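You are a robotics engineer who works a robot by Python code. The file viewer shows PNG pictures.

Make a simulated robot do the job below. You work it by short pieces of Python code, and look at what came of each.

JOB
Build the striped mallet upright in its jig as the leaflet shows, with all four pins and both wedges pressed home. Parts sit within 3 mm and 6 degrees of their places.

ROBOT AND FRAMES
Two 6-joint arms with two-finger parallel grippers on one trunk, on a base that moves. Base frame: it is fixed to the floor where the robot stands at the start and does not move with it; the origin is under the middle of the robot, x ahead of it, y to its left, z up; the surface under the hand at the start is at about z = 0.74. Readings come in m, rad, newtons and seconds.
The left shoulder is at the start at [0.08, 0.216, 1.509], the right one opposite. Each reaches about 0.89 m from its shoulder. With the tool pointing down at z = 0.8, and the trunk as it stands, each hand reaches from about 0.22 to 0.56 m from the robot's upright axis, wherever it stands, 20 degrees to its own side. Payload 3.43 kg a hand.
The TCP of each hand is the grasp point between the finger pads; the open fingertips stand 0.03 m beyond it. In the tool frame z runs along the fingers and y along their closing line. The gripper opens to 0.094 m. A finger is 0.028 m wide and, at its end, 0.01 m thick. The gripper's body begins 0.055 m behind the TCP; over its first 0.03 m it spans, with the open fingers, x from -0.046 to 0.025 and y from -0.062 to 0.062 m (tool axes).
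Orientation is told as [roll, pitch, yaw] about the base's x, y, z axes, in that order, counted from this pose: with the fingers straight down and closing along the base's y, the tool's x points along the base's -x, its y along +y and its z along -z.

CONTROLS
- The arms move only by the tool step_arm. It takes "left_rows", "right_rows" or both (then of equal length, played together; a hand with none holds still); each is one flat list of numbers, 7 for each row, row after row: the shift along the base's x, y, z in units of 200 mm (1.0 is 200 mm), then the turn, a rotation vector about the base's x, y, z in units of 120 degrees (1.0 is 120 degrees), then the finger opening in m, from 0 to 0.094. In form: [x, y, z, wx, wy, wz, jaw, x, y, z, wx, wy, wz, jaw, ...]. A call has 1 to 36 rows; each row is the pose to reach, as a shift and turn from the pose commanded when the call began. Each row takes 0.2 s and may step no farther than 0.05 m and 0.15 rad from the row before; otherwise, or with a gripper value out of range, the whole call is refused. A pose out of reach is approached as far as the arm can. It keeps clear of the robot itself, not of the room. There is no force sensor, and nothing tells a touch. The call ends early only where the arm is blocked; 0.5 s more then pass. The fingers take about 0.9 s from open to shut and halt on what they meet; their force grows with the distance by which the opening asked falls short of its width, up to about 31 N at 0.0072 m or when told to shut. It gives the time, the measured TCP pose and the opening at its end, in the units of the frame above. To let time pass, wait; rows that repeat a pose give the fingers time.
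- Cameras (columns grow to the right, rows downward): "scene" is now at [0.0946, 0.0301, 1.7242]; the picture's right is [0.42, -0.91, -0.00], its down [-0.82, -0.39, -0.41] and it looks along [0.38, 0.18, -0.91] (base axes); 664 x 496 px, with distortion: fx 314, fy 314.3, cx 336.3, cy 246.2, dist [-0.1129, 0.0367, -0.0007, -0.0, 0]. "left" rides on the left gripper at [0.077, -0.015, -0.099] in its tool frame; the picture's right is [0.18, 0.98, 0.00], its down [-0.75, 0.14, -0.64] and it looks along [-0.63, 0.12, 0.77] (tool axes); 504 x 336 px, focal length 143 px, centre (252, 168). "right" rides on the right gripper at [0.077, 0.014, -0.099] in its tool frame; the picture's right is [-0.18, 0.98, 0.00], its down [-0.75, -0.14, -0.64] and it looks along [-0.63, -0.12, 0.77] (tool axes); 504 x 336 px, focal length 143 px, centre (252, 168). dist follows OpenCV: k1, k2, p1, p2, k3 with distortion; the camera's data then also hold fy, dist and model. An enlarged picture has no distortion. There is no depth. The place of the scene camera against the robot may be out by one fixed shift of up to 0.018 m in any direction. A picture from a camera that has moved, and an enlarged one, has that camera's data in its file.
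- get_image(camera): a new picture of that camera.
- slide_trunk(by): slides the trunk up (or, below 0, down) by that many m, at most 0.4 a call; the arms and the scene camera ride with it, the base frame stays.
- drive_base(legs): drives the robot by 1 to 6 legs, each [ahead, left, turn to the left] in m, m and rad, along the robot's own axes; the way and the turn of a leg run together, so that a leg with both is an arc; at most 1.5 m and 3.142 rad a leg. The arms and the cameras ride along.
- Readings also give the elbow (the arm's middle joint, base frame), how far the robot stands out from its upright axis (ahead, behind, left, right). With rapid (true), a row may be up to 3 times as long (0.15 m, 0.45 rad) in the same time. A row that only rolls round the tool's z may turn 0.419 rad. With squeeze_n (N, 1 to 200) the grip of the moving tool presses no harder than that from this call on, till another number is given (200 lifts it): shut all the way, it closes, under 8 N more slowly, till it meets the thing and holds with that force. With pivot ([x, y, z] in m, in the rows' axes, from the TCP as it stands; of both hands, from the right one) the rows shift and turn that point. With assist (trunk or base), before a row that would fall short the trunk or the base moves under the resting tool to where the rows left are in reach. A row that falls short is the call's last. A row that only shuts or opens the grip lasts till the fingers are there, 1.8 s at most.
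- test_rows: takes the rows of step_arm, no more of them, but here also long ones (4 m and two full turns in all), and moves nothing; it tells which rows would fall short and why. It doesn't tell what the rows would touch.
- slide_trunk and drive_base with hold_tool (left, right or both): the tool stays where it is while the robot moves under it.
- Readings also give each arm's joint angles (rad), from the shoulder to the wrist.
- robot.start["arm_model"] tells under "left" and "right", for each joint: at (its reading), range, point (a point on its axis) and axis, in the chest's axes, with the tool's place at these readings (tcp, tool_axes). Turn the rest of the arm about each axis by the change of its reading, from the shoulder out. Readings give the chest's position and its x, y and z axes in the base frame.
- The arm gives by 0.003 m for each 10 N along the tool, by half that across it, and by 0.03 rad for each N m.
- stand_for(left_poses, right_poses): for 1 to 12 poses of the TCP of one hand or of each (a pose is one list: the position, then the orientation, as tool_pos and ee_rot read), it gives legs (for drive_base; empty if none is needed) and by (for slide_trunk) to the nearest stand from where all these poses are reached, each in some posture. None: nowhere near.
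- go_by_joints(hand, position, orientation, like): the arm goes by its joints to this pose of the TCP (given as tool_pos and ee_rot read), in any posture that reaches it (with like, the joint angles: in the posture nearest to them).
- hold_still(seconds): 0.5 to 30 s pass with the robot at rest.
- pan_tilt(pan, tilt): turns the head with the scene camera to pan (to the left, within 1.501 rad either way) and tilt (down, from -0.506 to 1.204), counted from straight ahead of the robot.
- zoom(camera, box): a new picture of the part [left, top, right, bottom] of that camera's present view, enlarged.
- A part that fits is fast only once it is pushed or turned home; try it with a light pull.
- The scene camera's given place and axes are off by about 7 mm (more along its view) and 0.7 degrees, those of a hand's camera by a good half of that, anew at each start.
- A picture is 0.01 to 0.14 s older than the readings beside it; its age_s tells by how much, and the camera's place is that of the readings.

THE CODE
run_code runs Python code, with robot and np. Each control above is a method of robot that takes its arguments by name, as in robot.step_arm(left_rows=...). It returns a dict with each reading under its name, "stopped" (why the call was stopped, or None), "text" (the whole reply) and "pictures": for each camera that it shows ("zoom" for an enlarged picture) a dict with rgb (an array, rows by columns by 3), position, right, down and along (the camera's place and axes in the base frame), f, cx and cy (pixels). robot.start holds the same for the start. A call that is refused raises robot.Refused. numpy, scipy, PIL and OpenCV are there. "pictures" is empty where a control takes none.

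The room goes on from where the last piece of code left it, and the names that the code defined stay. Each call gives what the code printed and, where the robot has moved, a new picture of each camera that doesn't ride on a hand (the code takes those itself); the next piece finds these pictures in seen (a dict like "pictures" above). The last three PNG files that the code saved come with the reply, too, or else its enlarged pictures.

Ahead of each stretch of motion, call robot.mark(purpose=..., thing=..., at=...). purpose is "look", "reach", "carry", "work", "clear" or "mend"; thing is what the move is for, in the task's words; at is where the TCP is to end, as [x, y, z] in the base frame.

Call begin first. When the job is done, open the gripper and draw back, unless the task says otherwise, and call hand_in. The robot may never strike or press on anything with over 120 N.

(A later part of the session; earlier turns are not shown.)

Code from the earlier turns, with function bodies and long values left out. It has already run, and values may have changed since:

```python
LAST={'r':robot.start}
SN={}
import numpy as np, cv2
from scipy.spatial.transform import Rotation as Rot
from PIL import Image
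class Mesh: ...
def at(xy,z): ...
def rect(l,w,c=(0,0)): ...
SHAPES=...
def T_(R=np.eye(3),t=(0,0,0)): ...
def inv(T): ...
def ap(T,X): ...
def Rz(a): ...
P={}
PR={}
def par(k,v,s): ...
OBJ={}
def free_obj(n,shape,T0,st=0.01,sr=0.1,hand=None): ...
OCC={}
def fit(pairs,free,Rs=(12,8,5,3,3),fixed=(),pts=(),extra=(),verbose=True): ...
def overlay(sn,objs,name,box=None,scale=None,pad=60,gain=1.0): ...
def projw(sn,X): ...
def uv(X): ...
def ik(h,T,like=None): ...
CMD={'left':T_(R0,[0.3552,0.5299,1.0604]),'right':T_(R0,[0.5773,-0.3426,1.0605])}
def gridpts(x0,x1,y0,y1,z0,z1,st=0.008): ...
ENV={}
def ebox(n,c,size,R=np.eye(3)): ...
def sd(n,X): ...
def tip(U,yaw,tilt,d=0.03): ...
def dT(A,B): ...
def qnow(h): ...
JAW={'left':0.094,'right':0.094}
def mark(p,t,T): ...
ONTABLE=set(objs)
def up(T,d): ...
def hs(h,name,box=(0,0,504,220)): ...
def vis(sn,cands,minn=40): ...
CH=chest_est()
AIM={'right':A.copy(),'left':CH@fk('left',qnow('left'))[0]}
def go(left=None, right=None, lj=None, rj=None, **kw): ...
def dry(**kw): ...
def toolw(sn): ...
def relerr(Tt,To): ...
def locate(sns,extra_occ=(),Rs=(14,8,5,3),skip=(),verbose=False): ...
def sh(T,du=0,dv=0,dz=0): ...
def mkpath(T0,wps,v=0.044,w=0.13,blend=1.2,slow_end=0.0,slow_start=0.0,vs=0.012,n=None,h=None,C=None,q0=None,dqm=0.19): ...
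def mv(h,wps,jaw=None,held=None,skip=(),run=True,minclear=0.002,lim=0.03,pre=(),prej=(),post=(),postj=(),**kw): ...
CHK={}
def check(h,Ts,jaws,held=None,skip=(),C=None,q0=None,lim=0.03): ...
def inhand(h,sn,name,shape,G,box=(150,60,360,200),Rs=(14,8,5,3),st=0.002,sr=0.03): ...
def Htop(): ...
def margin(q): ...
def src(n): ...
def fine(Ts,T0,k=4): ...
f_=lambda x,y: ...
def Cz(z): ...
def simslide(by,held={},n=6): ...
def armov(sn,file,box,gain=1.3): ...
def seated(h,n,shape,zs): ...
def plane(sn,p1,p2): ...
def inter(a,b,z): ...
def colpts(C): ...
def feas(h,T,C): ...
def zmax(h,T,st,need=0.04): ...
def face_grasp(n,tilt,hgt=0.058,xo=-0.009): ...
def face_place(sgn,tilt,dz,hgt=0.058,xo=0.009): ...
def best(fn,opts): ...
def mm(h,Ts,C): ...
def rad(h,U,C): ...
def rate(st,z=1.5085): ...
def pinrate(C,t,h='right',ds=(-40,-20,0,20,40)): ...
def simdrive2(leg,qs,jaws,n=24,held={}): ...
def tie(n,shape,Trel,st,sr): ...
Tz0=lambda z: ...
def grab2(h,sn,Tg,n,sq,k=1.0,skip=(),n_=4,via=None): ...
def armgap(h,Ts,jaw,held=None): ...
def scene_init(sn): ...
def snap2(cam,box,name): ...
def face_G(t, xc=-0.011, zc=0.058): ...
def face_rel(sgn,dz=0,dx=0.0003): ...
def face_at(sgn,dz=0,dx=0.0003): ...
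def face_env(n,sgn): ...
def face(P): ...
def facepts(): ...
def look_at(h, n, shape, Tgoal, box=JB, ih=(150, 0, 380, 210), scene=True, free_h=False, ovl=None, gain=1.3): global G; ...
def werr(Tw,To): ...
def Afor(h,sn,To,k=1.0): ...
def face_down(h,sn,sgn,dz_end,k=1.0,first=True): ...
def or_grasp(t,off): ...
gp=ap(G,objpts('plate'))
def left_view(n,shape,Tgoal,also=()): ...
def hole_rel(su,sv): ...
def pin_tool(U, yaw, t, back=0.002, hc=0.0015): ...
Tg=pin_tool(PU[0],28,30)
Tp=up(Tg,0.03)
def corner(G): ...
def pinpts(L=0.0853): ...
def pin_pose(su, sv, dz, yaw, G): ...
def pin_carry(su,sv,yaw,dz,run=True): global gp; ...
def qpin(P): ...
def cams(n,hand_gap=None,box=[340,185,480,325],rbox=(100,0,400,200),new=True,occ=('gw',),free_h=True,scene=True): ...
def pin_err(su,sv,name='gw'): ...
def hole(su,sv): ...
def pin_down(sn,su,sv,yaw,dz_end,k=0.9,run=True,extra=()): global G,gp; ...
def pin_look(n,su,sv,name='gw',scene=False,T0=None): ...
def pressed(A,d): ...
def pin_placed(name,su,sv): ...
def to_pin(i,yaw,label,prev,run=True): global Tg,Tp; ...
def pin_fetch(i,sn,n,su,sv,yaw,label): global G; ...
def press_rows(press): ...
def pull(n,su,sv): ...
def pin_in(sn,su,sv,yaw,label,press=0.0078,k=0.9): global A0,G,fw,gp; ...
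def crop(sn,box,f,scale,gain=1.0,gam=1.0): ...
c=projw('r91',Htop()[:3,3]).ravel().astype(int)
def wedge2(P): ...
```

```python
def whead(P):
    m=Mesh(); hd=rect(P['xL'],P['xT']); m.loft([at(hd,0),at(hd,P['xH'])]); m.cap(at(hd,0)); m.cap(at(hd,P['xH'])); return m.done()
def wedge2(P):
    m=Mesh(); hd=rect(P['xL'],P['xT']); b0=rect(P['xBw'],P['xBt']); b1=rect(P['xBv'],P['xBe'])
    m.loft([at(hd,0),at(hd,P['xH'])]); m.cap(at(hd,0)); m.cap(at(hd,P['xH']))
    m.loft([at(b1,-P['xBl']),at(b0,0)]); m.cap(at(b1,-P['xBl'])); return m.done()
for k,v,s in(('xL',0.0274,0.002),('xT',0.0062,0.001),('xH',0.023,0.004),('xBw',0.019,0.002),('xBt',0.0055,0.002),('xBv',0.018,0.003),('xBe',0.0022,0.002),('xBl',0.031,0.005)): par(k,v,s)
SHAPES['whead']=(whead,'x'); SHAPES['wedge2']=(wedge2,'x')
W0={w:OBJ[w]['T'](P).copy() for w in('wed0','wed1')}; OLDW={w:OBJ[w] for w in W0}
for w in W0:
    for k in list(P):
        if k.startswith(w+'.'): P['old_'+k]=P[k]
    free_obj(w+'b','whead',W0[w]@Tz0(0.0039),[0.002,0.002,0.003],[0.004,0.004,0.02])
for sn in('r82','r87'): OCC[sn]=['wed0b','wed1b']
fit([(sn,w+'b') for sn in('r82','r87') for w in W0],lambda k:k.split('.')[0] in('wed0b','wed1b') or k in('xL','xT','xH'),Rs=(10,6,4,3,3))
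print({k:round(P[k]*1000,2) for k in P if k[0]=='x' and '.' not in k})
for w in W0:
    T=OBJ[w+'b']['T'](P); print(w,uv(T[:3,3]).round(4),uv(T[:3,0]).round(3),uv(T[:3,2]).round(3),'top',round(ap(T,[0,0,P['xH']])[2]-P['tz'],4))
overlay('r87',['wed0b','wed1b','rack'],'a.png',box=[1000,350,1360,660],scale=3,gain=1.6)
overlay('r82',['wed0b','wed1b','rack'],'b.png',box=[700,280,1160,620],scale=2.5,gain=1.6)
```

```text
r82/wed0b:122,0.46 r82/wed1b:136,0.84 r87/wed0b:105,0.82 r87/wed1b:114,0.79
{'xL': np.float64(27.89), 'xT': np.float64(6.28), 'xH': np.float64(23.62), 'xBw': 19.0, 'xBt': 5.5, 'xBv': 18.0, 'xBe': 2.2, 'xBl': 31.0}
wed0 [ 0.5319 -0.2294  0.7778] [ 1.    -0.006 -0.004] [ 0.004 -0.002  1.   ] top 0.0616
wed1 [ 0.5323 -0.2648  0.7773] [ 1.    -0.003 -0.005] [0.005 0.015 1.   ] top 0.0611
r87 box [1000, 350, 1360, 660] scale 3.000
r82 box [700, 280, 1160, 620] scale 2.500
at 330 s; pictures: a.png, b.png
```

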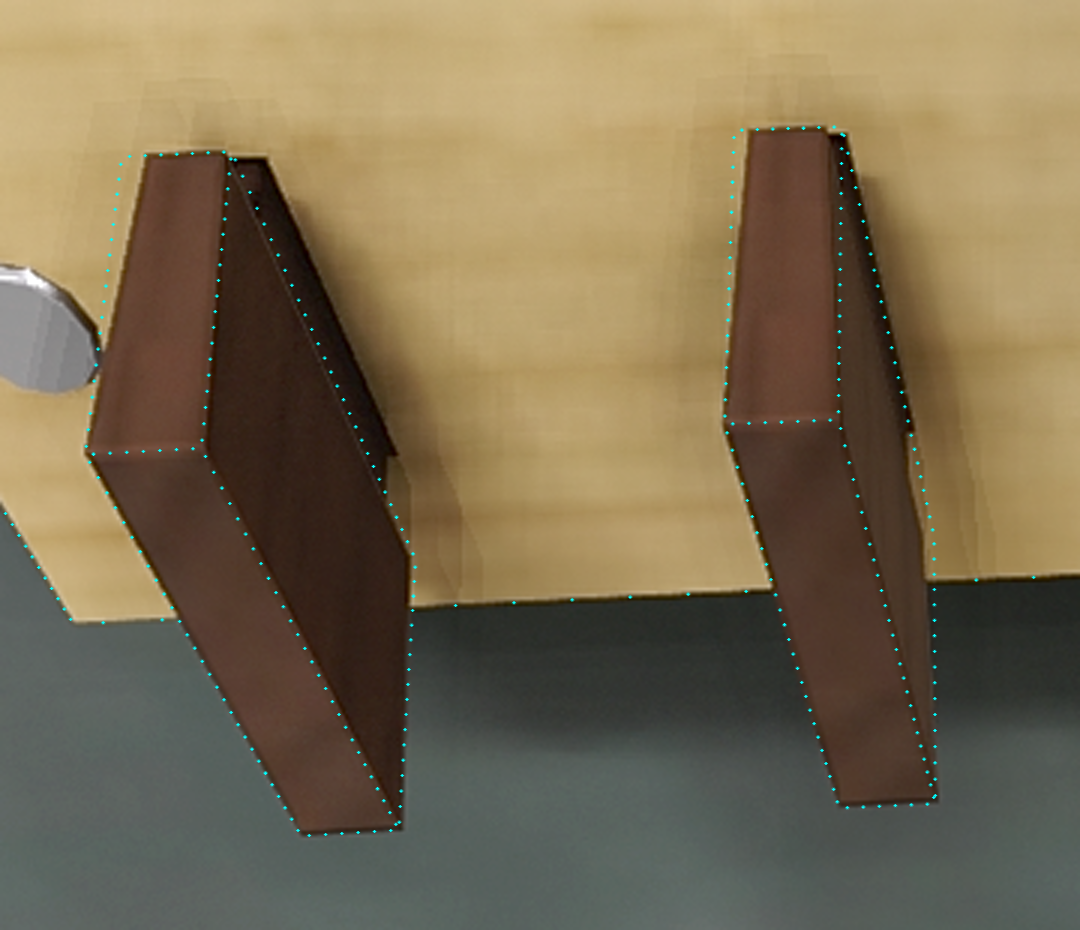

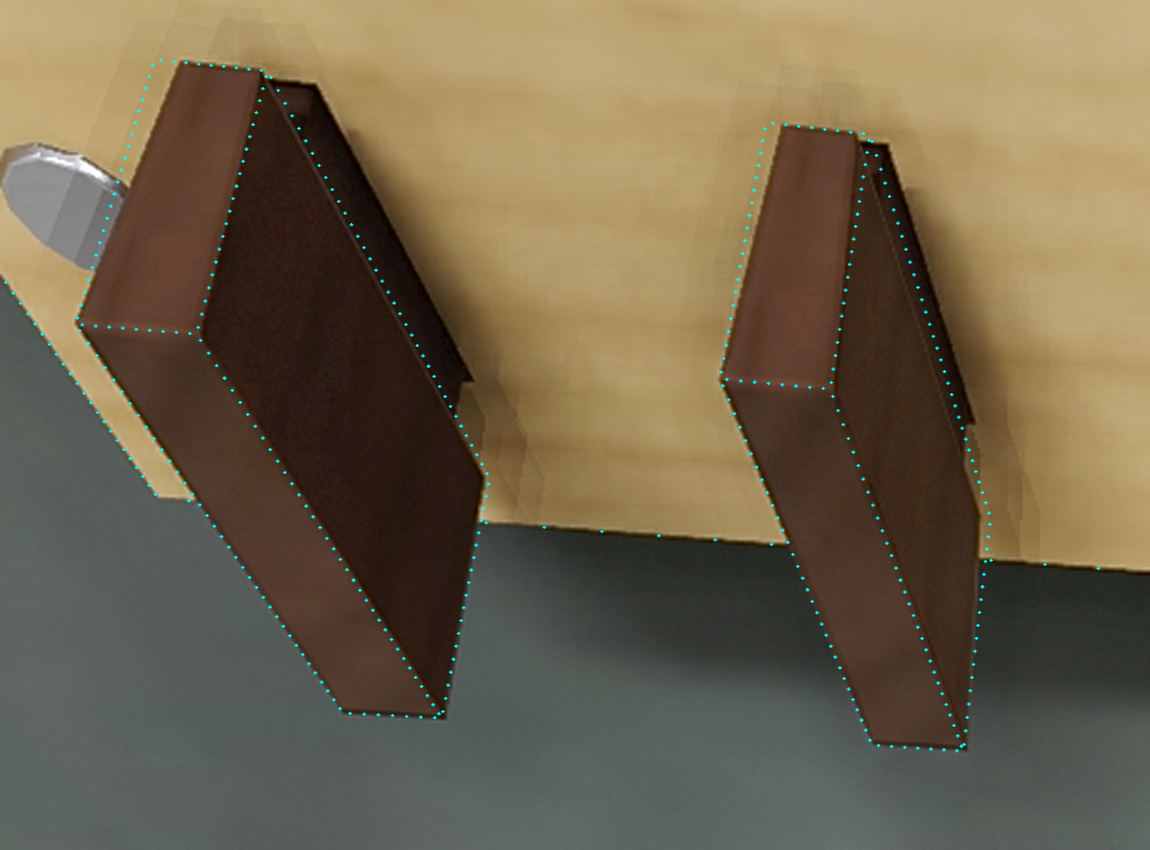

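```python
par('xTb',0.0047,0.002); par('xLb',0.0274,0.002)
def whead(P):
    m=Mesh(); hd=rect(P['xL'],P['xT']); h0=rect(P['xLb'],P['xTb']); m.loft([at(h0,0),at(hd,P['xH'])]); m.cap(at(h0,0)); m.cap(at(hd,P['xH'])); return m.done()
def wedge2(P):
    m=Mesh(); hd=rect(P['xL'],P['xT']); h0=rect(P['xLb'],P['xTb']); b0=rect(P['xBw'],P['xTb']-0.0001); b1=rect(P['xBv'],P['xBe'])
    m.loft([at(h0,0),at(hd,P['xH'])]); m.cap(at(h0,0)); m.cap(at(hd,P['xH']))
    m.loft([at(b1,-P['xBl']),at(b0,0)]); m.cap(at(b1,-P['xBl'])); return m.done()
SHAPES['whead']=(whead,'x'); SHAPES['wedge2']=(wedge2,'x')
for w in W0: free_obj(w+'b','whead',W0[w]@Tz0(0.0039),[0.002,0.002,0.003],[0.03,0.004,0.02])
P['xL']=0.0274
fit([(sn,w+'b') for sn in('r82','r87') for w in W0],lambda k:k.split('.')[0] in('wed0b','wed1b') or k in('xL','xT','xH','xTb','xLb'),Rs=(6,4,3,3))
print({k:round(float(P[k]*1000),2) for k in P if k[0]=='x' and '.' not in k})
for w in W0:
    T=OBJ[w+'b']['T'](P); print(w,uv(T[:3,3]).round(4),uv(T[:3,0]).round(3),uv(T[:3,2]).round(3),'top',round(ap(T,[0,0,P['xH']])[2]-P['tz'],4))
overlay('r87',['wed0b','wed1b','rack'],'a.png',box=[1000,350,1360,660],scale=3,gain=1.6)
def wed_tool(U,t=30,deep=0.015,back=0.0):
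    # U: the middle of the wedge's top (table axes)
    return pin_tool([U[0],U[1],U[2]-deep],90,t,back=back,hc=0.0)
WU={w:uv(ap(OBJ[w+'b']['T'](P),[0,0,P['xH']])) for w in W0}; print(WU)
for t in(15,20,25,30,35):
    out=[]
    for U in(WU['wed1'],WU['wed0'],[0.4335,0.0585,1.052+0.0235],[0.4335,0.0735,1.052+0.0235+0.04]):
        T=wed_tool(U,t); s=ik('right',inv(CH)@T,qnow('right'))
        out.append('none' if not s else '%.2f j%d'%(margin(s[0]).min(),margin(s[0]).argmin())+str(s[0][[0,1,3,4,5,6]].round(2)))
    print(t,out)
```

```text
r82/wed0b:123,0.16 r82/wed1b:140,0.12 r87/wed0b:108,0.23 r87/wed1b:114,0.16
{'xL': 27.8, 'xT': 6.49, 'xH': 24.07, 'xBw': 19.0, 'xBt': 5.5, 'xBv': 18.0, 'xBe': 2.2, 'xBl': 31.0, 'xTb': 4.62, 'xLb': 27.73}
wed0 [ 0.5323 -0.2294  0.777 ] [ 1.     0.002 -0.   ] [ 0.    -0.001  1.   ] top 0.0612
wed1 [ 0.5323 -0.2644  0.7771] [ 1.     0.001 -0.   ] [0.    0.001 1.   ] top 0.0612
r87 box [1000, 350, 1360, 660] scale 3.000
{'wed0': array([ 0.5323, -0.2295,  0.8011]), 'wed1': array([ 0.5323, -0.2643,  0.8011])}
15 ['0.42 j2[ 0.54  0.16  1.08  0.27 -1.29 -1.83]', '0.49 j2[ 0.45  0.14  1.1   0.27 -1.28 -1.74]', '0.06 j5[-0.39  0.14  1.99  0.21 -1.94 -0.73]', '-0.04 j5[-0.41  0.22  2.02  0.21 -2.05 -0.68]']
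20 ['0.43 j2[ 0.59  0.18  1.03  0.35 -1.31 -1.91]', '0.46 j2[ 0.5   0.16  1.06  0.36 -1.29 -1.83]', '0.13 j5[-0.35  0.1   2.02  0.28 -1.88 -0.75]', '0.02 j5[-0.38  0.18  2.06  0.28 -1.99 -0.69]']
25 ['0.45 j2[ 0.64  0.21  0.97  0.43 -1.33 -1.99]', '0.43 j2[ 0.55  0.18  1.01  0.44 -1.3  -1.91]', '0.19 j5[-0.3   0.06  2.05  0.35 -1.82 -0.77]', '0.09 j5[-0.34  0.14  2.09  0.35 -1.92 -0.7 ]']
30 ['0.48 j2[ 0.68  0.25  0.88  0.51 -1.34 -2.07]', '0.46 j2[ 0.6   0.21  0.93  0.53 -1.32 -1.99]', '0.26 j5[-0.26  0.02  2.07  0.43 -1.75 -0.8 ]', '0.16 j5[-0.29  0.1   2.12  0.43 -1.85 -0.72]']
35 ['0.52 j2[ 0.72  0.3   0.77  0.58 -1.35 -2.15]', '0.49 j2[ 0.64  0.25  0.84  0.6  -1.33 -2.07]', '0.33 j5[-0.21 -0.02  2.07  0.51 -1.68 -0.84]', '0.23 j5[-0.25  0.06  2.13  0.5  -1.78 -0.75]']
at 330 s; pictures: a.png
```

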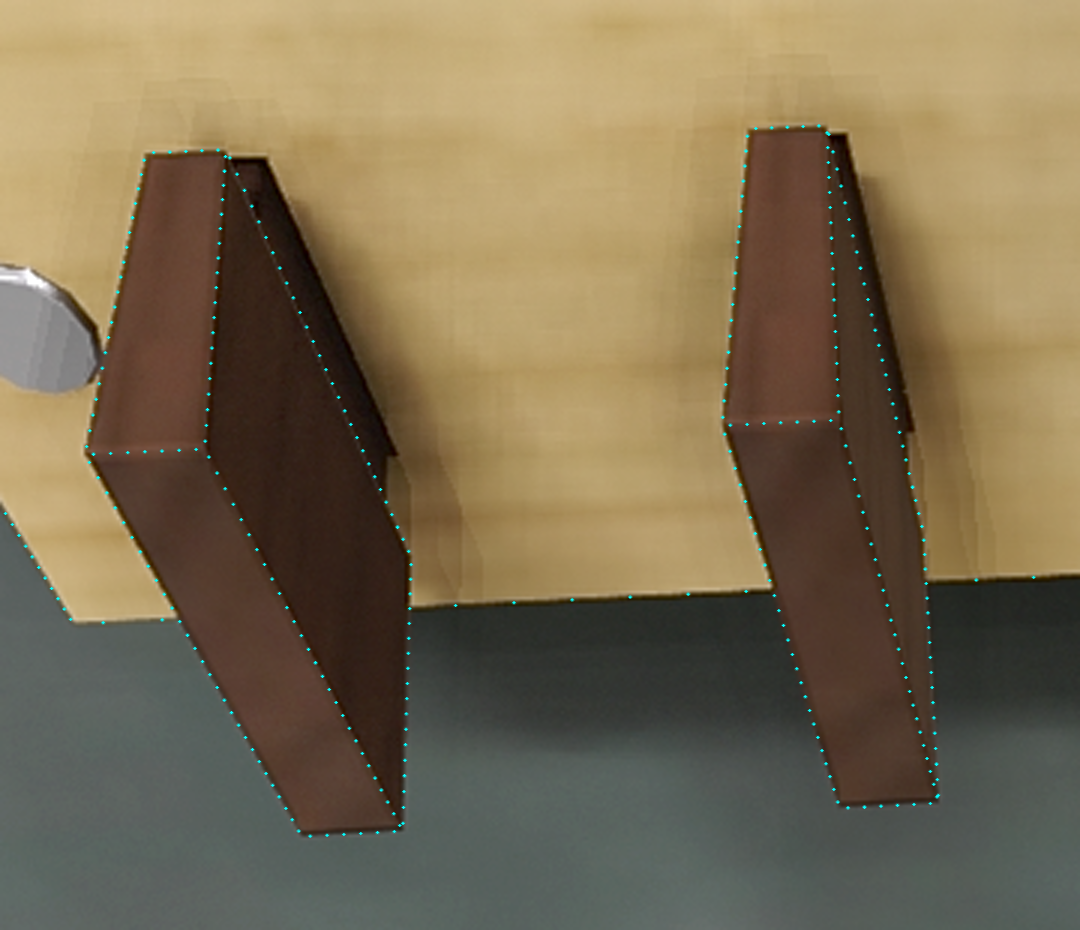

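```python
for w in W0:
    T=OBJ[w+'b']['T'](P).copy(); free_obj(w,'whead',T,[0.0004,0.0004,0.0004],[0.004,0.002,0.004]); OBJ.pop(w+'b')
    ebox(w,ap(T,[0,0,0.0095]),[0.028,0.0065,0.029],T[:3,:3])
for sn in('r82','r87'): OCC[sn]=[]
WT=28
def to_wedge(w,label,prev,j1,run=True,lift=0.02):
    global Tg,Tp
    Tg=wed_tool(WU[w],WT,0.016); Tp=up(Tg,0.030); A=AIM['right']; a=uv(A[:3,3]+A[:3,2]*0.03); y0=np.degrees(np.arctan2(*uv(A[:3,2])[1::-1]))
    b1=sh(A,0.003,-0.002,lift); q1=ik('right',inv(CH)@b1,qnow('right'))[0]
    wps=[tip([0.490,min(a[1]-0.05,0.0),1.095],y0+0.1*(90-y0),30),tip([0.54,WU[w][1]+0.03,0.97],y0+0.8*(90-y0),29),sh(Tp,0.001,0,0.03),Tp]
    R1=mkpath(b1,wps,h='right',q0=q1,slow_end=0.012)
    js=list(np.interp(np.arange(len(R1)),[0,2,len(R1)-4],[j1,j1,0.044]))
    ok=check('right',fine(R1,b1,3),[0.044]*200,q0=q1,lim=0.05) and CHK['min']>0.008
    print(len(R1),[ (uv(T[:3,3]+T[:3,2]*0.03)*1000).round().astype(int).tolist() for T in R1])
    if not run: return
    assert ok
    mark('clear',prev,b1); mv('right',[b1],pre=[A],prej=[j1],minclear=0.0,skip=[k for k in ENV if k in('P4','W1')])
    mark('reach',label,Tg); assert dry(right=R1); go(right=R1,rj=js)
to_wedge('wed1','first wedge','fourth pin',0.028,run=False)
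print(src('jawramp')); print(JAW, uv(AIM['right'][:3,3]+AIM['right'][:3,2]*0.03))
```

```text
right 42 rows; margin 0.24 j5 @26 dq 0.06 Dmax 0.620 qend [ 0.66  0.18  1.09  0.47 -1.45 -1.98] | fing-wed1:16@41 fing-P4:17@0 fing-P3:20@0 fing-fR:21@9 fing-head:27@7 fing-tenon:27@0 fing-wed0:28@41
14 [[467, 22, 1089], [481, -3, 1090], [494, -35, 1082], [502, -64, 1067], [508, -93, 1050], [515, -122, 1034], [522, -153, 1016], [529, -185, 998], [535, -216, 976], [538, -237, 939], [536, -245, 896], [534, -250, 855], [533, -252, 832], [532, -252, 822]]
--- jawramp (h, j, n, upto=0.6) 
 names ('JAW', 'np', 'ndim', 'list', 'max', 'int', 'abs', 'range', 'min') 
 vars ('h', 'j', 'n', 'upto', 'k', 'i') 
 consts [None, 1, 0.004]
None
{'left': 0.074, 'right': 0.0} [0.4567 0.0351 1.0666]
at 330 s; pictures: none, as the robot has not moved
```

```python
to_wedge('wed1','first wedge','fourth pin',0.028)
hs('right','r92',box=(0,0,504,220)); locate(['r92'])
overlay('r92',['wed0','wed1','rack'],'a.png',box=[1100,200,2100,1100],scale=1.1,gain=1.4)
Image.fromarray(SN['r92']['rgb']).resize((1512,660)).save('b.png')
print('tool-aim',uv(dT(toolw('r92'),AIM['right'])[:3]).round(2),dT(toolw('r92'),AIM['right'])[3:])
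```

```text
right 42 rows; margin 0.24 j5 @26 dq 0.06 Dmax 0.620 qend [ 0.66  0.18  1.09  0.47 -1.45 -1.98] | fing-wed1:16@41 fing-P4:17@0 fing-P3:20@0 fing-fR:21@9 fing-head:27@7 fing-tenon:27@0 fing-wed0:28@41
14 [[467, 22, 1089], [481, -3, 1090], [494, -35, 1082], [502, -64, 1067], [508, -93, 1050], [515, -122, 1034], [522, -153, 1016], [529, -185, 998], [535, -216, 976], [538, -237, 939], [536, -245, 896], [534, -250, 855], [533, -252, 832], [532, -252, 822]]
right 3 rows; margin 0.33 j3 @2 dq 0.03 Dmax 0.377 qend [-0.4  -0.07  2.24 -0.03 -1.66  0.04] | fing-tenon:8@0 fing-P3:8@0 fing-head:9@0 fing-fR:16@0
every row is in reach
right t 331.6 end - aim [-1.6  1.3  2.  -0.9  6.2 -0.6] gap 0.0282
every row is in reach
right t 334.9 end - aim [ 1.1 -1.   2.7 -0.6 -1.7  1. ] gap 0.0444
r92 jit [ 0.6388  0.75   -0.4953  0.3655 -0.112  -0.433 ] n 742
r92 box [1100, 200, 2100, 1100] scale 1.100
tool-aim [ 0.37 -1.39  3.6 ] [-1.  -2.   1.4]
at 335 s; pictures: scene, a.png, b.png
```

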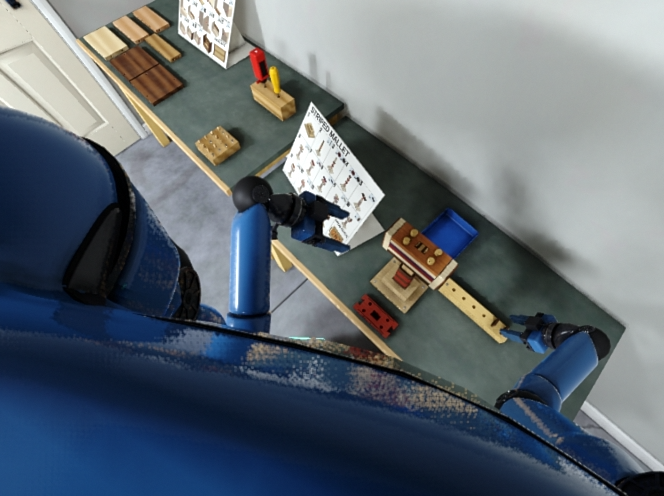

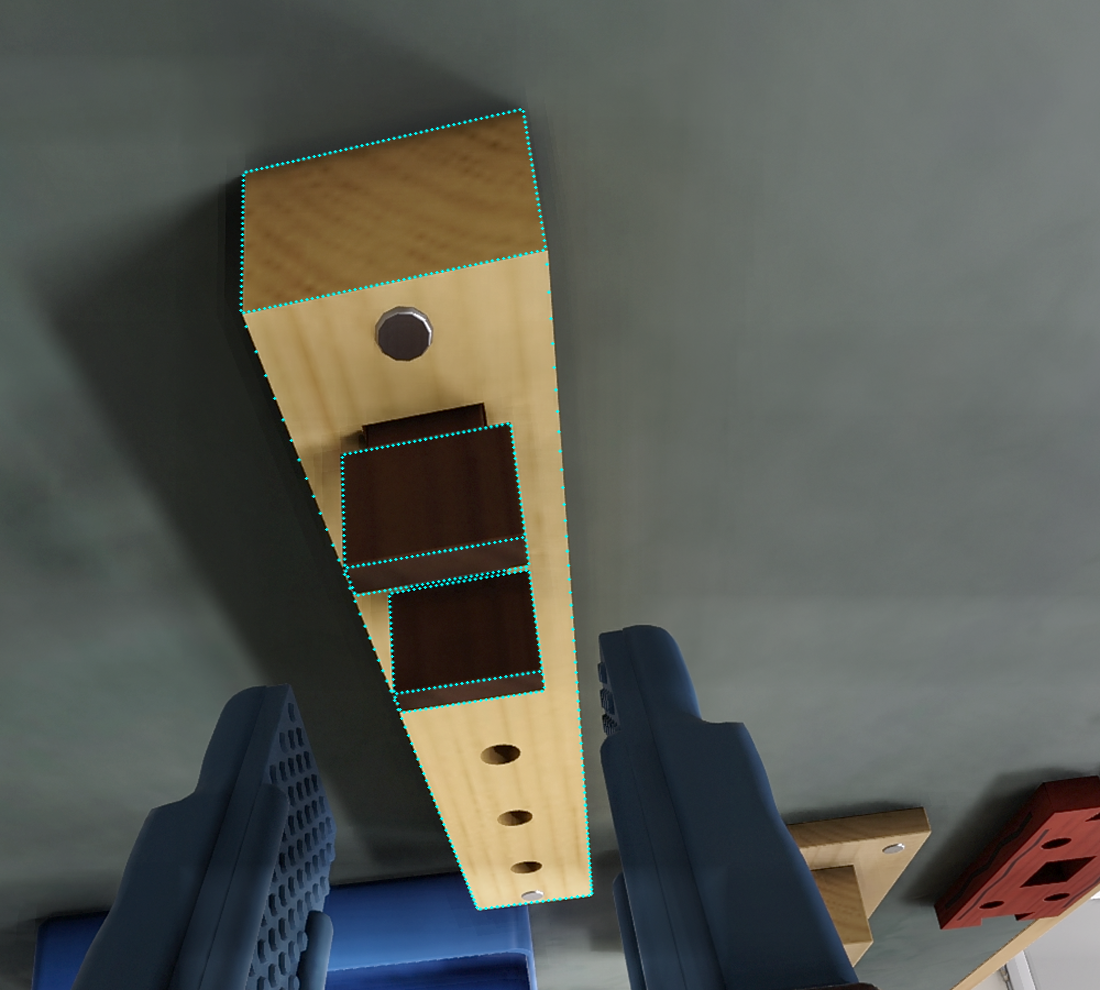

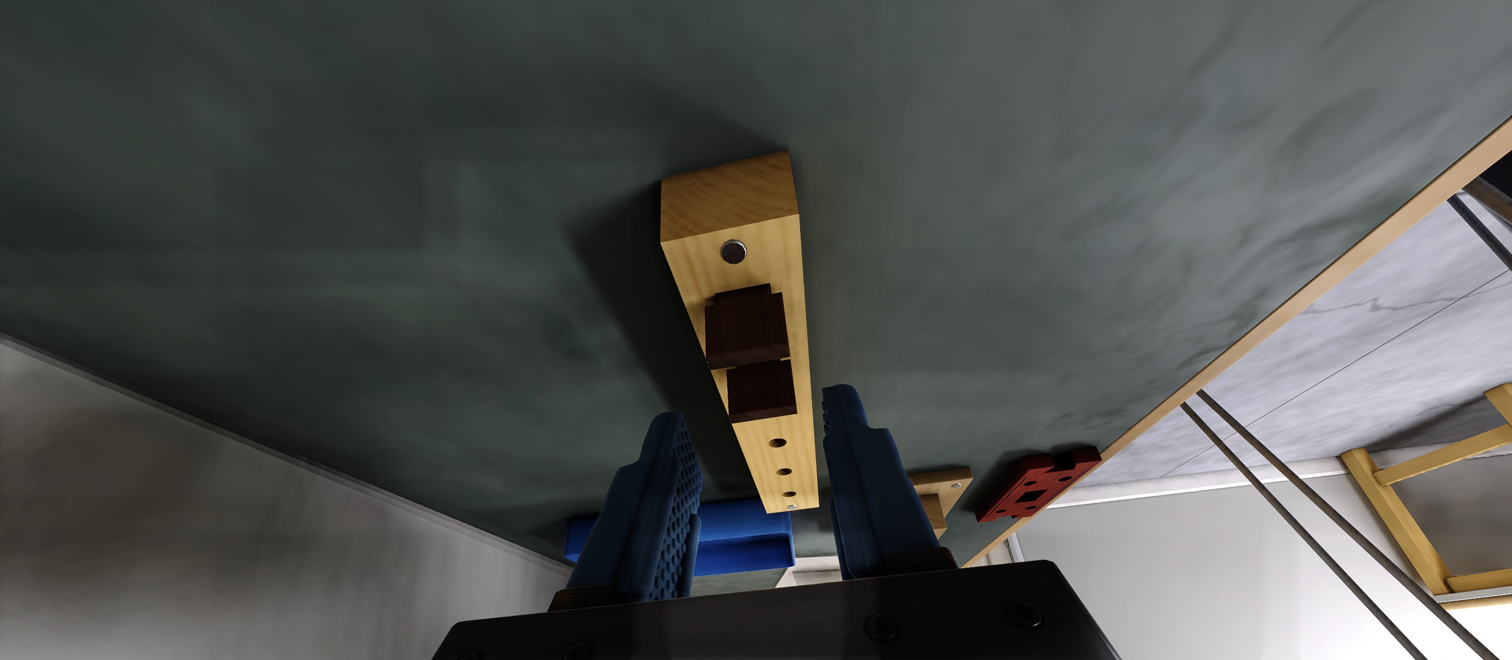

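```python
G=grab2('right','r92',Tg,'wed1',31,k=0.9)
print(LAST['r']['right_finger_gap'])
G=inhand('right','r93','g','whead',G,box=(190,20,320,170),Rs=(16,10,6,4,3),st=0.002,sr=0.004); corner(G)
overlay('r93',['g'],'a.png',box=[100,100,700,800],scale=1.5,gain=1.6)
def wedpts(L=0.032): return np.r_[gridpts(-.0098,.0098,-.002,.002,-L,0,0.004),gridpts(-.014,.014,-.003,.003,0,0.024,0.006)]
def kerf(sv,dz=0.0):
    # the wedge's pose, its head's underside dz over the top plate; the wedge's x runs along +u
    H=OBJ['H']['T'](P); T=H@T_(Rz(-np.pi/2),[sv*0.0075,0,0]); zt=ap(inv(H),ap(OBJ['pl6']['T'](P),[0,0,0.0139]))[2]; return T@Tz0(zt+dz)
T=kerf(-1); print(uv(T[:3,3]),uv(T[:3,0]),uv(T[:3,2]),uv(Htop()[:3,3]))
def wed_carry(sv,dz,run=True):
    global gp
    gp=ap(G,wedpts()); A=AIM['right']; Ta=kerf(sv,dz)@inv(G); a=uv(A[:3,3]+A[:3,2]*0.03); b=uv(Ta[:3,3]+Ta[:3,2]*0.03)
    pre=[sh(A,0,0,0.006),sh(A,0,0,0.018),sh(A,0,0,0.036)]
    wps=[sh(A,0.0,0.004,0.10),tip([0.52,-0.07,b[2]+0.004],90,WT+3),sh(Ta,0.03,-0.006,0.016),Ta]
    Ts=mkpath(sh(A,0,0,0.03),wps,h='right',slow_end=0.012); Ts=pre+[T for T in Ts if T[2,3]>pre[-1][2,3]+0.016]
    ok=check('right',fine(Ts,A),[0.027]*200,gp,[('held','rack'),('held','table')],lim=0.04) and dry(right=Ts); m=CHK['min']; g_=armgap('right',Ts,0.027,gp)
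    print([round(float(min(sd(n,ap(T,gp)).min() for n in ENV if n not in('rack','table'))*1000)) for T in Ts],g_)
    print([(uv(ap(T@G,[0,0,-0.031]))*1000).round().astype(int).tolist() for T in Ts])
    if run: assert ok and m>0.003 and g_>0.03; go(right=Ts)
wed_carry(-1,0.041,run=False)
```

```text
right 3 rows; margin 0.43 j2 @0 dq 0.09 Dmax 0.646 qend [ 0.66  0.24  0.89  0.48 -1.32 -2.04] | fing-wed0:10@2 fing-rack:10@2
every row is in reach
right t 336.8 end - aim [-1.1  0.9  1.2 -2.1 -1.9  3.1] gap 0.027
0.027
r93/g:81,0.66
in hand (array([ 0.42, -1.84,  1.56]), array([ 0.05, -0.27,  0.17]))
low corner: ahead 1.9 side 0.4 up 6.5
r93 box [100, 100, 700, 800] scale 1.500
[0.4339 0.0589 1.0514] [ 1.      0.0072 -0.006 ] [0.006  0.0049 1.    ] [0.4338 0.0664 1.0532]
right 68 rows; margin -0.00 j5 @47 dq 0.05 Dmax 0.644 qend [-0.28  0.1   2.12  0.41 -1.9  -0.74] | fing-wed0:6@3 held-tenon:7@67 held-P4:8@58 held-head:10@67 fing-rack:12@0 held-P3:20@65 held-fR:25@54
every row is in reach
gap to the other arm 0.144
[29, 29, 30, 29, 49, 82, 116, 155, 133, 108, 84, 53, 30, 18, 11, 12, 7] 0.1435227653051352
[[532, -265, 750], [532, -265, 762], [532, -265, 780], [532, -263, 810], [532, -251, 849], [530, -229, 884], [529, -202, 916], [527, -176, 949], [525, -149, 981], [523, -123, 1014], [520, -95, 1045], [511, -60, 1064], [496, -23, 1070], [480, 14, 1074], [459, 46, 1072], [442, 57, 1066], [434, 59, 1061]]
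at 337 s; pictures: scene, a.png
```

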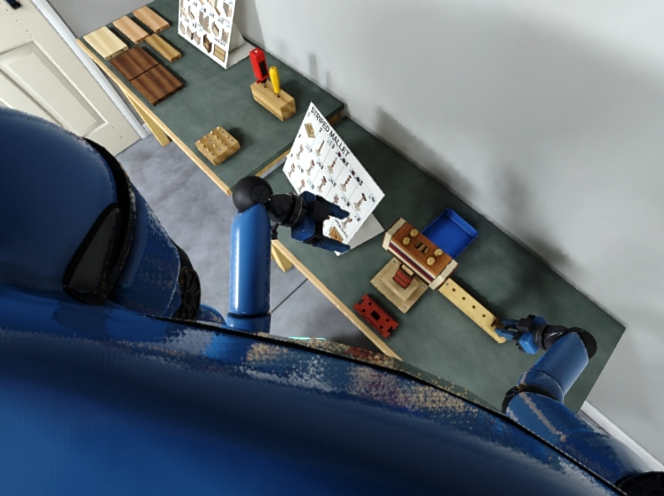

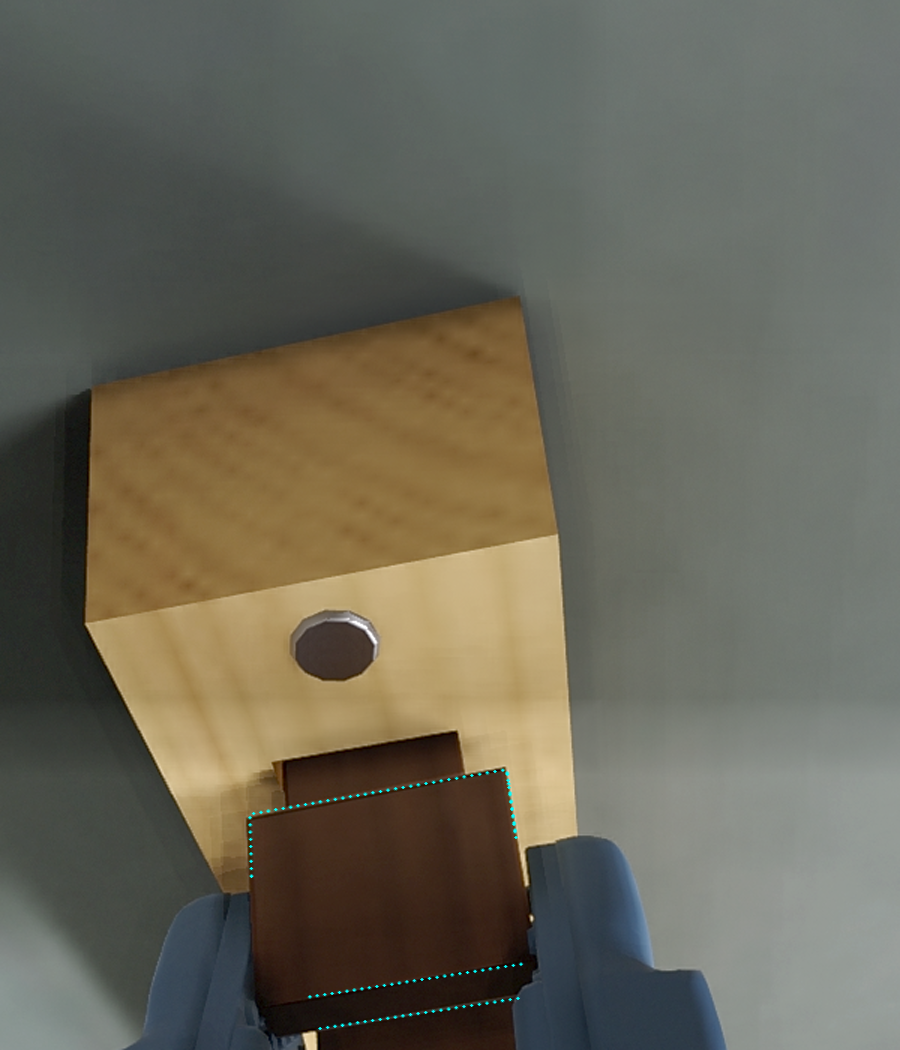

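```python
def wed_carry(sv,dz,run=True):
    global gp
    gp=ap(G,wedpts()); A=AIM['right']; Ta=kerf(sv,dz)@inv(G); a=uv(A[:3,3]+A[:3,2]*0.03); b=uv(Ta[:3,3]+Ta[:3,2]*0.03)
    pre=[sh(A,0,0,0.006),sh(A,0,0,0.018),sh(A,0,0,0.036)]
    wps=[sh(A,0.0,0.004,0.10),tip([0.53,-0.035,b[2]-0.012],90,WT+7),sh(Ta,0.04,0.0,0.018),Ta]
    Ts=mkpath(sh(A,0,0,0.03),wps,h='right',slow_end=0.012); Ts=pre+[T for T in Ts if T[2,3]>pre[-1][2,3]+0.016]
    ok=check('right',fine(Ts,A),[0.027]*200,gp,[('held','rack'),('held','table')],lim=0.04) and dry(right=Ts); m=CHK['min']; g_=armgap('right',Ts,0.027,gp)
    print([round(float(min(sd(n,ap(T,gp)).min() for n in ENV if n not in('rack','table'))*1000)) for T in Ts],g_)
    print([(uv(ap(T@G,[0,0,-0.031]))*1000).round().astype(int).tolist() for T in Ts])
    if run: assert ok and m>0.003 and g_>0.03; go(right=Ts)
wed_carry(-1,0.041,run=False)
```

```text
right 68 rows; margin 0.08 j5 @59 dq 0.04 Dmax 0.644 qend [-0.28  0.1   2.12  0.41 -1.9  -0.74] | fing-wed0:6@3 held-tenon:7@67 held-head:10@67 fing-rack:12@0 held-P4:12@57 held-P3:21@67 held-wed0:29@14
every row is in reach
gap to the other arm 0.144
[29, 29, 30, 29, 47, 78, 111, 147, 119, 93, 70, 52, 37, 24, 19, 11, 7] 0.1435227653051352
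[[532, -265, 750], [532, -265, 762], [532, -265, 780], [532, -263, 810], [532, -249, 847], [532, -223, 880], [532, -192, 909], [532, -161, 938], [531, -131, 966], [531, -100, 995], [530, -69, 1024], [523, -36, 1046], [508, -3, 1060], [489, 30, 1070], [462, 55, 1072], [443, 59, 1065], [434, 59, 1061]]
at 337 s; pictures: scene
```

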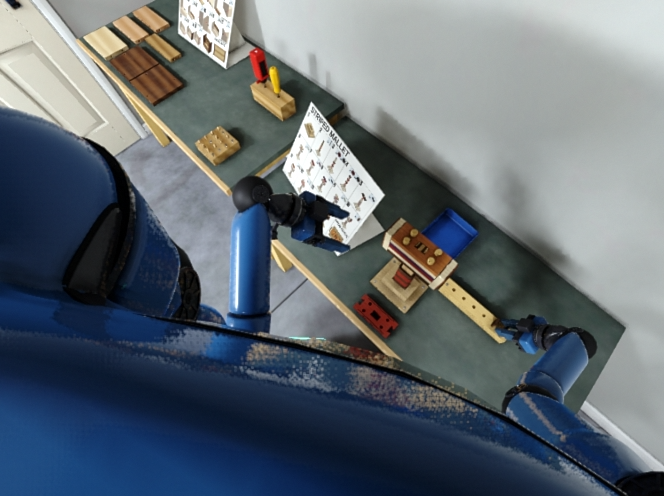

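```python
mark('carry','first wedge',kerf(-1)@inv(G))
wed_carry(-1,0.041)
free_obj('gw','wedge2',CMD['right']@G,0.003,0.03); sns=cams(94)
free_obj('gw','wedge2',toolw('r94')@G,0.002,0.02)
def wed_show(n,name='gw',dz=-0.012,d1=300,d2=170,others=()):
    for sn,f,d in(('r%d'%n,'a.png',d1),('l%d'%n,'b.png',d2)):
        c=projw(sn,ap(OBJ[name]['T'](P),[0,0,dz])).ravel().astype(int); overlay(sn,[name,'pl6','H']+list(others),f,gain=1.7,box=[max(0,c[0]-d),max(0,c[1]-d),c[0]+d,c[1]+d],scale=500/d)
wed_show(94)
```

```text
right 68 rows; margin 0.08 j5 @59 dq 0.04 Dmax 0.644 qend [-0.28  0.1   2.12  0.41 -1.9  -0.74] | fing-wed0:6@3 held-tenon:7@67 held-head:10@67 fing-rack:12@0 held-P4:12@57 held-P3:21@67 held-wed0:29@14
every row is in reach
gap to the other arm 0.144
[29, 29, 30, 29, 47, 78, 111, 147, 119, 93, 70, 52, 37, 24, 19, 11, 7] 0.1435227653051352
[[532, -265, 750], [532, -265, 762], [532, -265, 780], [532, -263, 810], [532, -249, 847], [532, -223, 880], [532, -192, 909], [532, -161, 938], [531, -131, 966], [531, -100, 995], [530, -69, 1024], [523, -36, 1046], [508, -3, 1060], [489, 30, 1070], [462, 55, 1072], [443, 59, 1065], [434, 59, 1061]]
right t 340.6 end - aim [-0.8  0.5  3.6 -0.   2.4  3.8] gap 0.027
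rms r94 1.31 l94 0.81 s94 0.84 top [ 432.8   65.5 1053.1]
r94 box [588, 398, 1188, 998] scale 1.667
l94 box [307, 402, 647, 742] scale 2.941
at 341 s; pictures: scene, a.png, b.png
```

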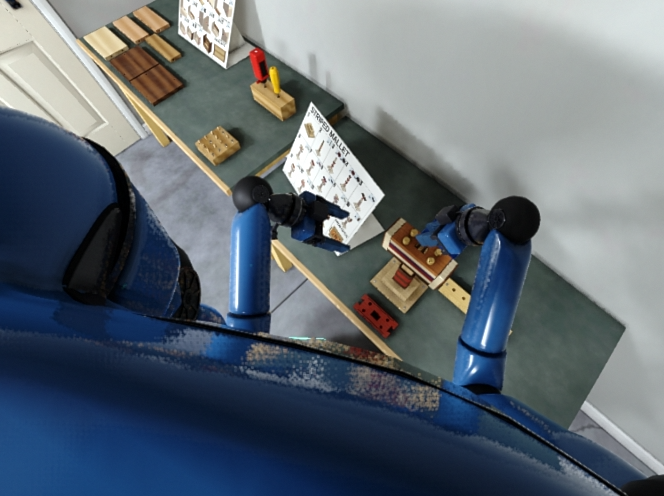

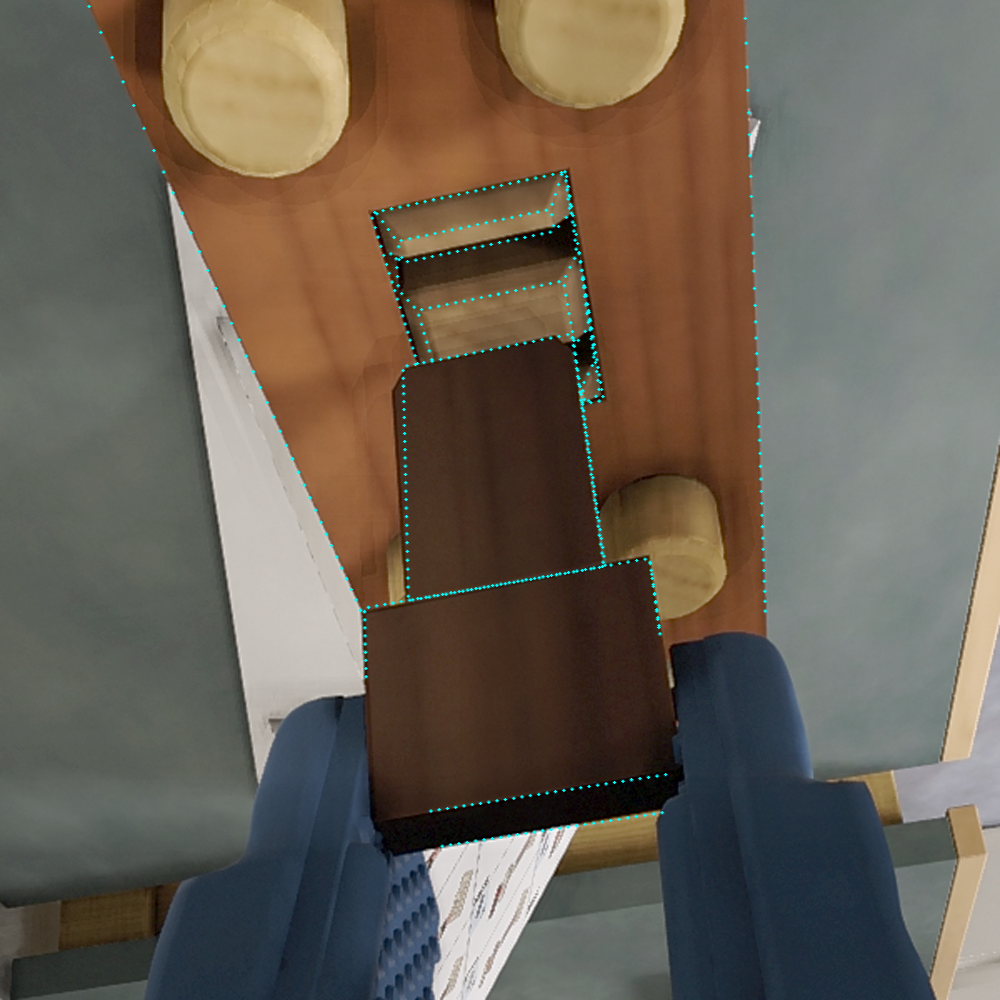

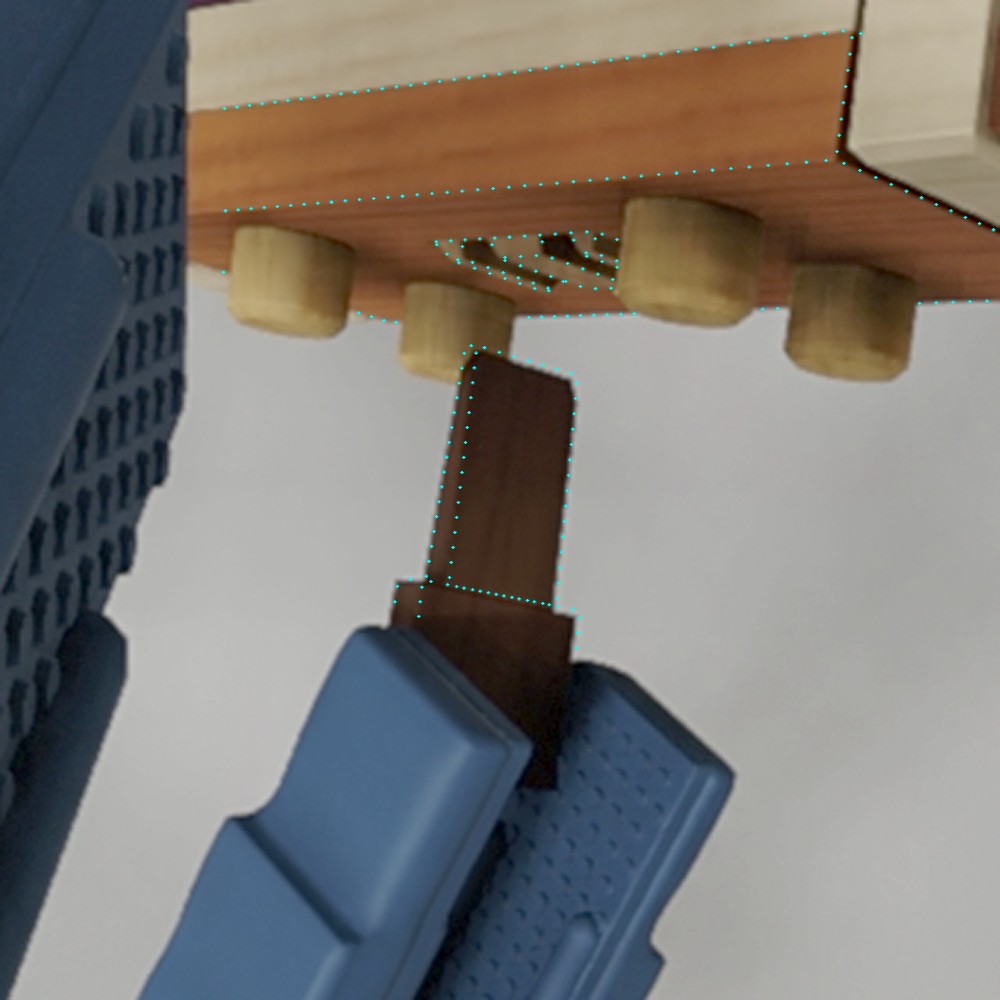

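```python
par('xCz',0.003,0.002); P['xBv']=0.0165; PR['xBv']=(0.0165,0.003); P['xBw']=0.0196
def wedge3(P):
    m=Mesh(); hd=rect(P['xL'],P['xT']); h0=rect(P['xLb'],P['xTb']); b0=rect(P['xBw'],P['xTb']-0.00005); b2=rect(P['xBv'],P['xBe'])
    b1=rect(P['xBw'],P['xBe']+(P['xTb']-P['xBe'])*P['xCz']/P['xBl'])
    m.loft([at(h0,0),at(hd,P['xH'])]); m.cap(at(h0,0)); m.cap(at(hd,P['xH']))
    m.loft([at(b2,-P['xBl']),at(b1,-P['xBl']+P['xCz']),at(b0,0)],sharp=[1,0,0]); m.cap(at(b2,-P['xBl'])); return m.done()
SHAPES['wedge3']=(wedge3,'x')
free_obj('gw','wedge3',toolw('r94')@G,0.002,0.03)
fit([(sn,'gw') for sn in('r94','l94')],lambda k:k.startswith('gw.') or k in('xBw','xBv','xBl','xCz','xBe'),Rs=(8,5,4,3,3))
print({k:round(float(P[k]*1000),2) for k in P if k[0]=='x' and '.' not in k})
def wed_err(sv,name='gw'):
    T=inv(kerf(sv))@OBJ[name]['T'](P); e=Rot.from_matrix(T[:3,:3]).as_rotvec()
    print('in kerf frame: tip',(ap(T,[0,0,-P['xBl']])*1000).round(2),'underside',(T[:3,3]*1000).round(2),'rot deg',np.degrees(e).round(2))
wed_err(-1); G2=inv(toolw('r94'))@OBJ['gw']['T'](P); print('slip',relerr(G,G2)); corner(G2); print('tool-aim',uv(dT(toolw('r94'),AIM['right'])[:3]).round(2))
wed_show(94)
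print('pl6 rel H',(inv(OBJ['H']['T'](P))@OBJ['pl6']['T'](P))[:3,3]*1000)
```

```text
r94/gw:146,0.29 l94/gw:51,0.15
{'xL': 27.8, 'xT': 6.49, 'xH': 24.07, 'xBw': 19.1, 'xBt': 5.5, 'xBv': 16.08, 'xBe': 1.58, 'xBl': 31.09, 'xTb': 4.62, 'xLb': 27.73, 'xCz': 2.89}
in kerf frame: tip [ 1.27  0.28 13.54] underside [ 0.84  0.33 44.63] rot deg [-0.1  -0.8   0.03]
slip (array([ 0.12, -0.71,  0.43]), array([ 0.11, -1.2 , -0.09]))
low corner: ahead 2.6 side 0.3 up 6.1
tool-aim [-0.32  0.    3.1 ]
r94 box [585, 397, 1185, 997] scale 1.667
l94 box [307, 404, 647, 744] scale 2.941
pl6 rel H [ -0.1346   0.0528 285.2928]
at 341 s; pictures: a.png, b.png
```

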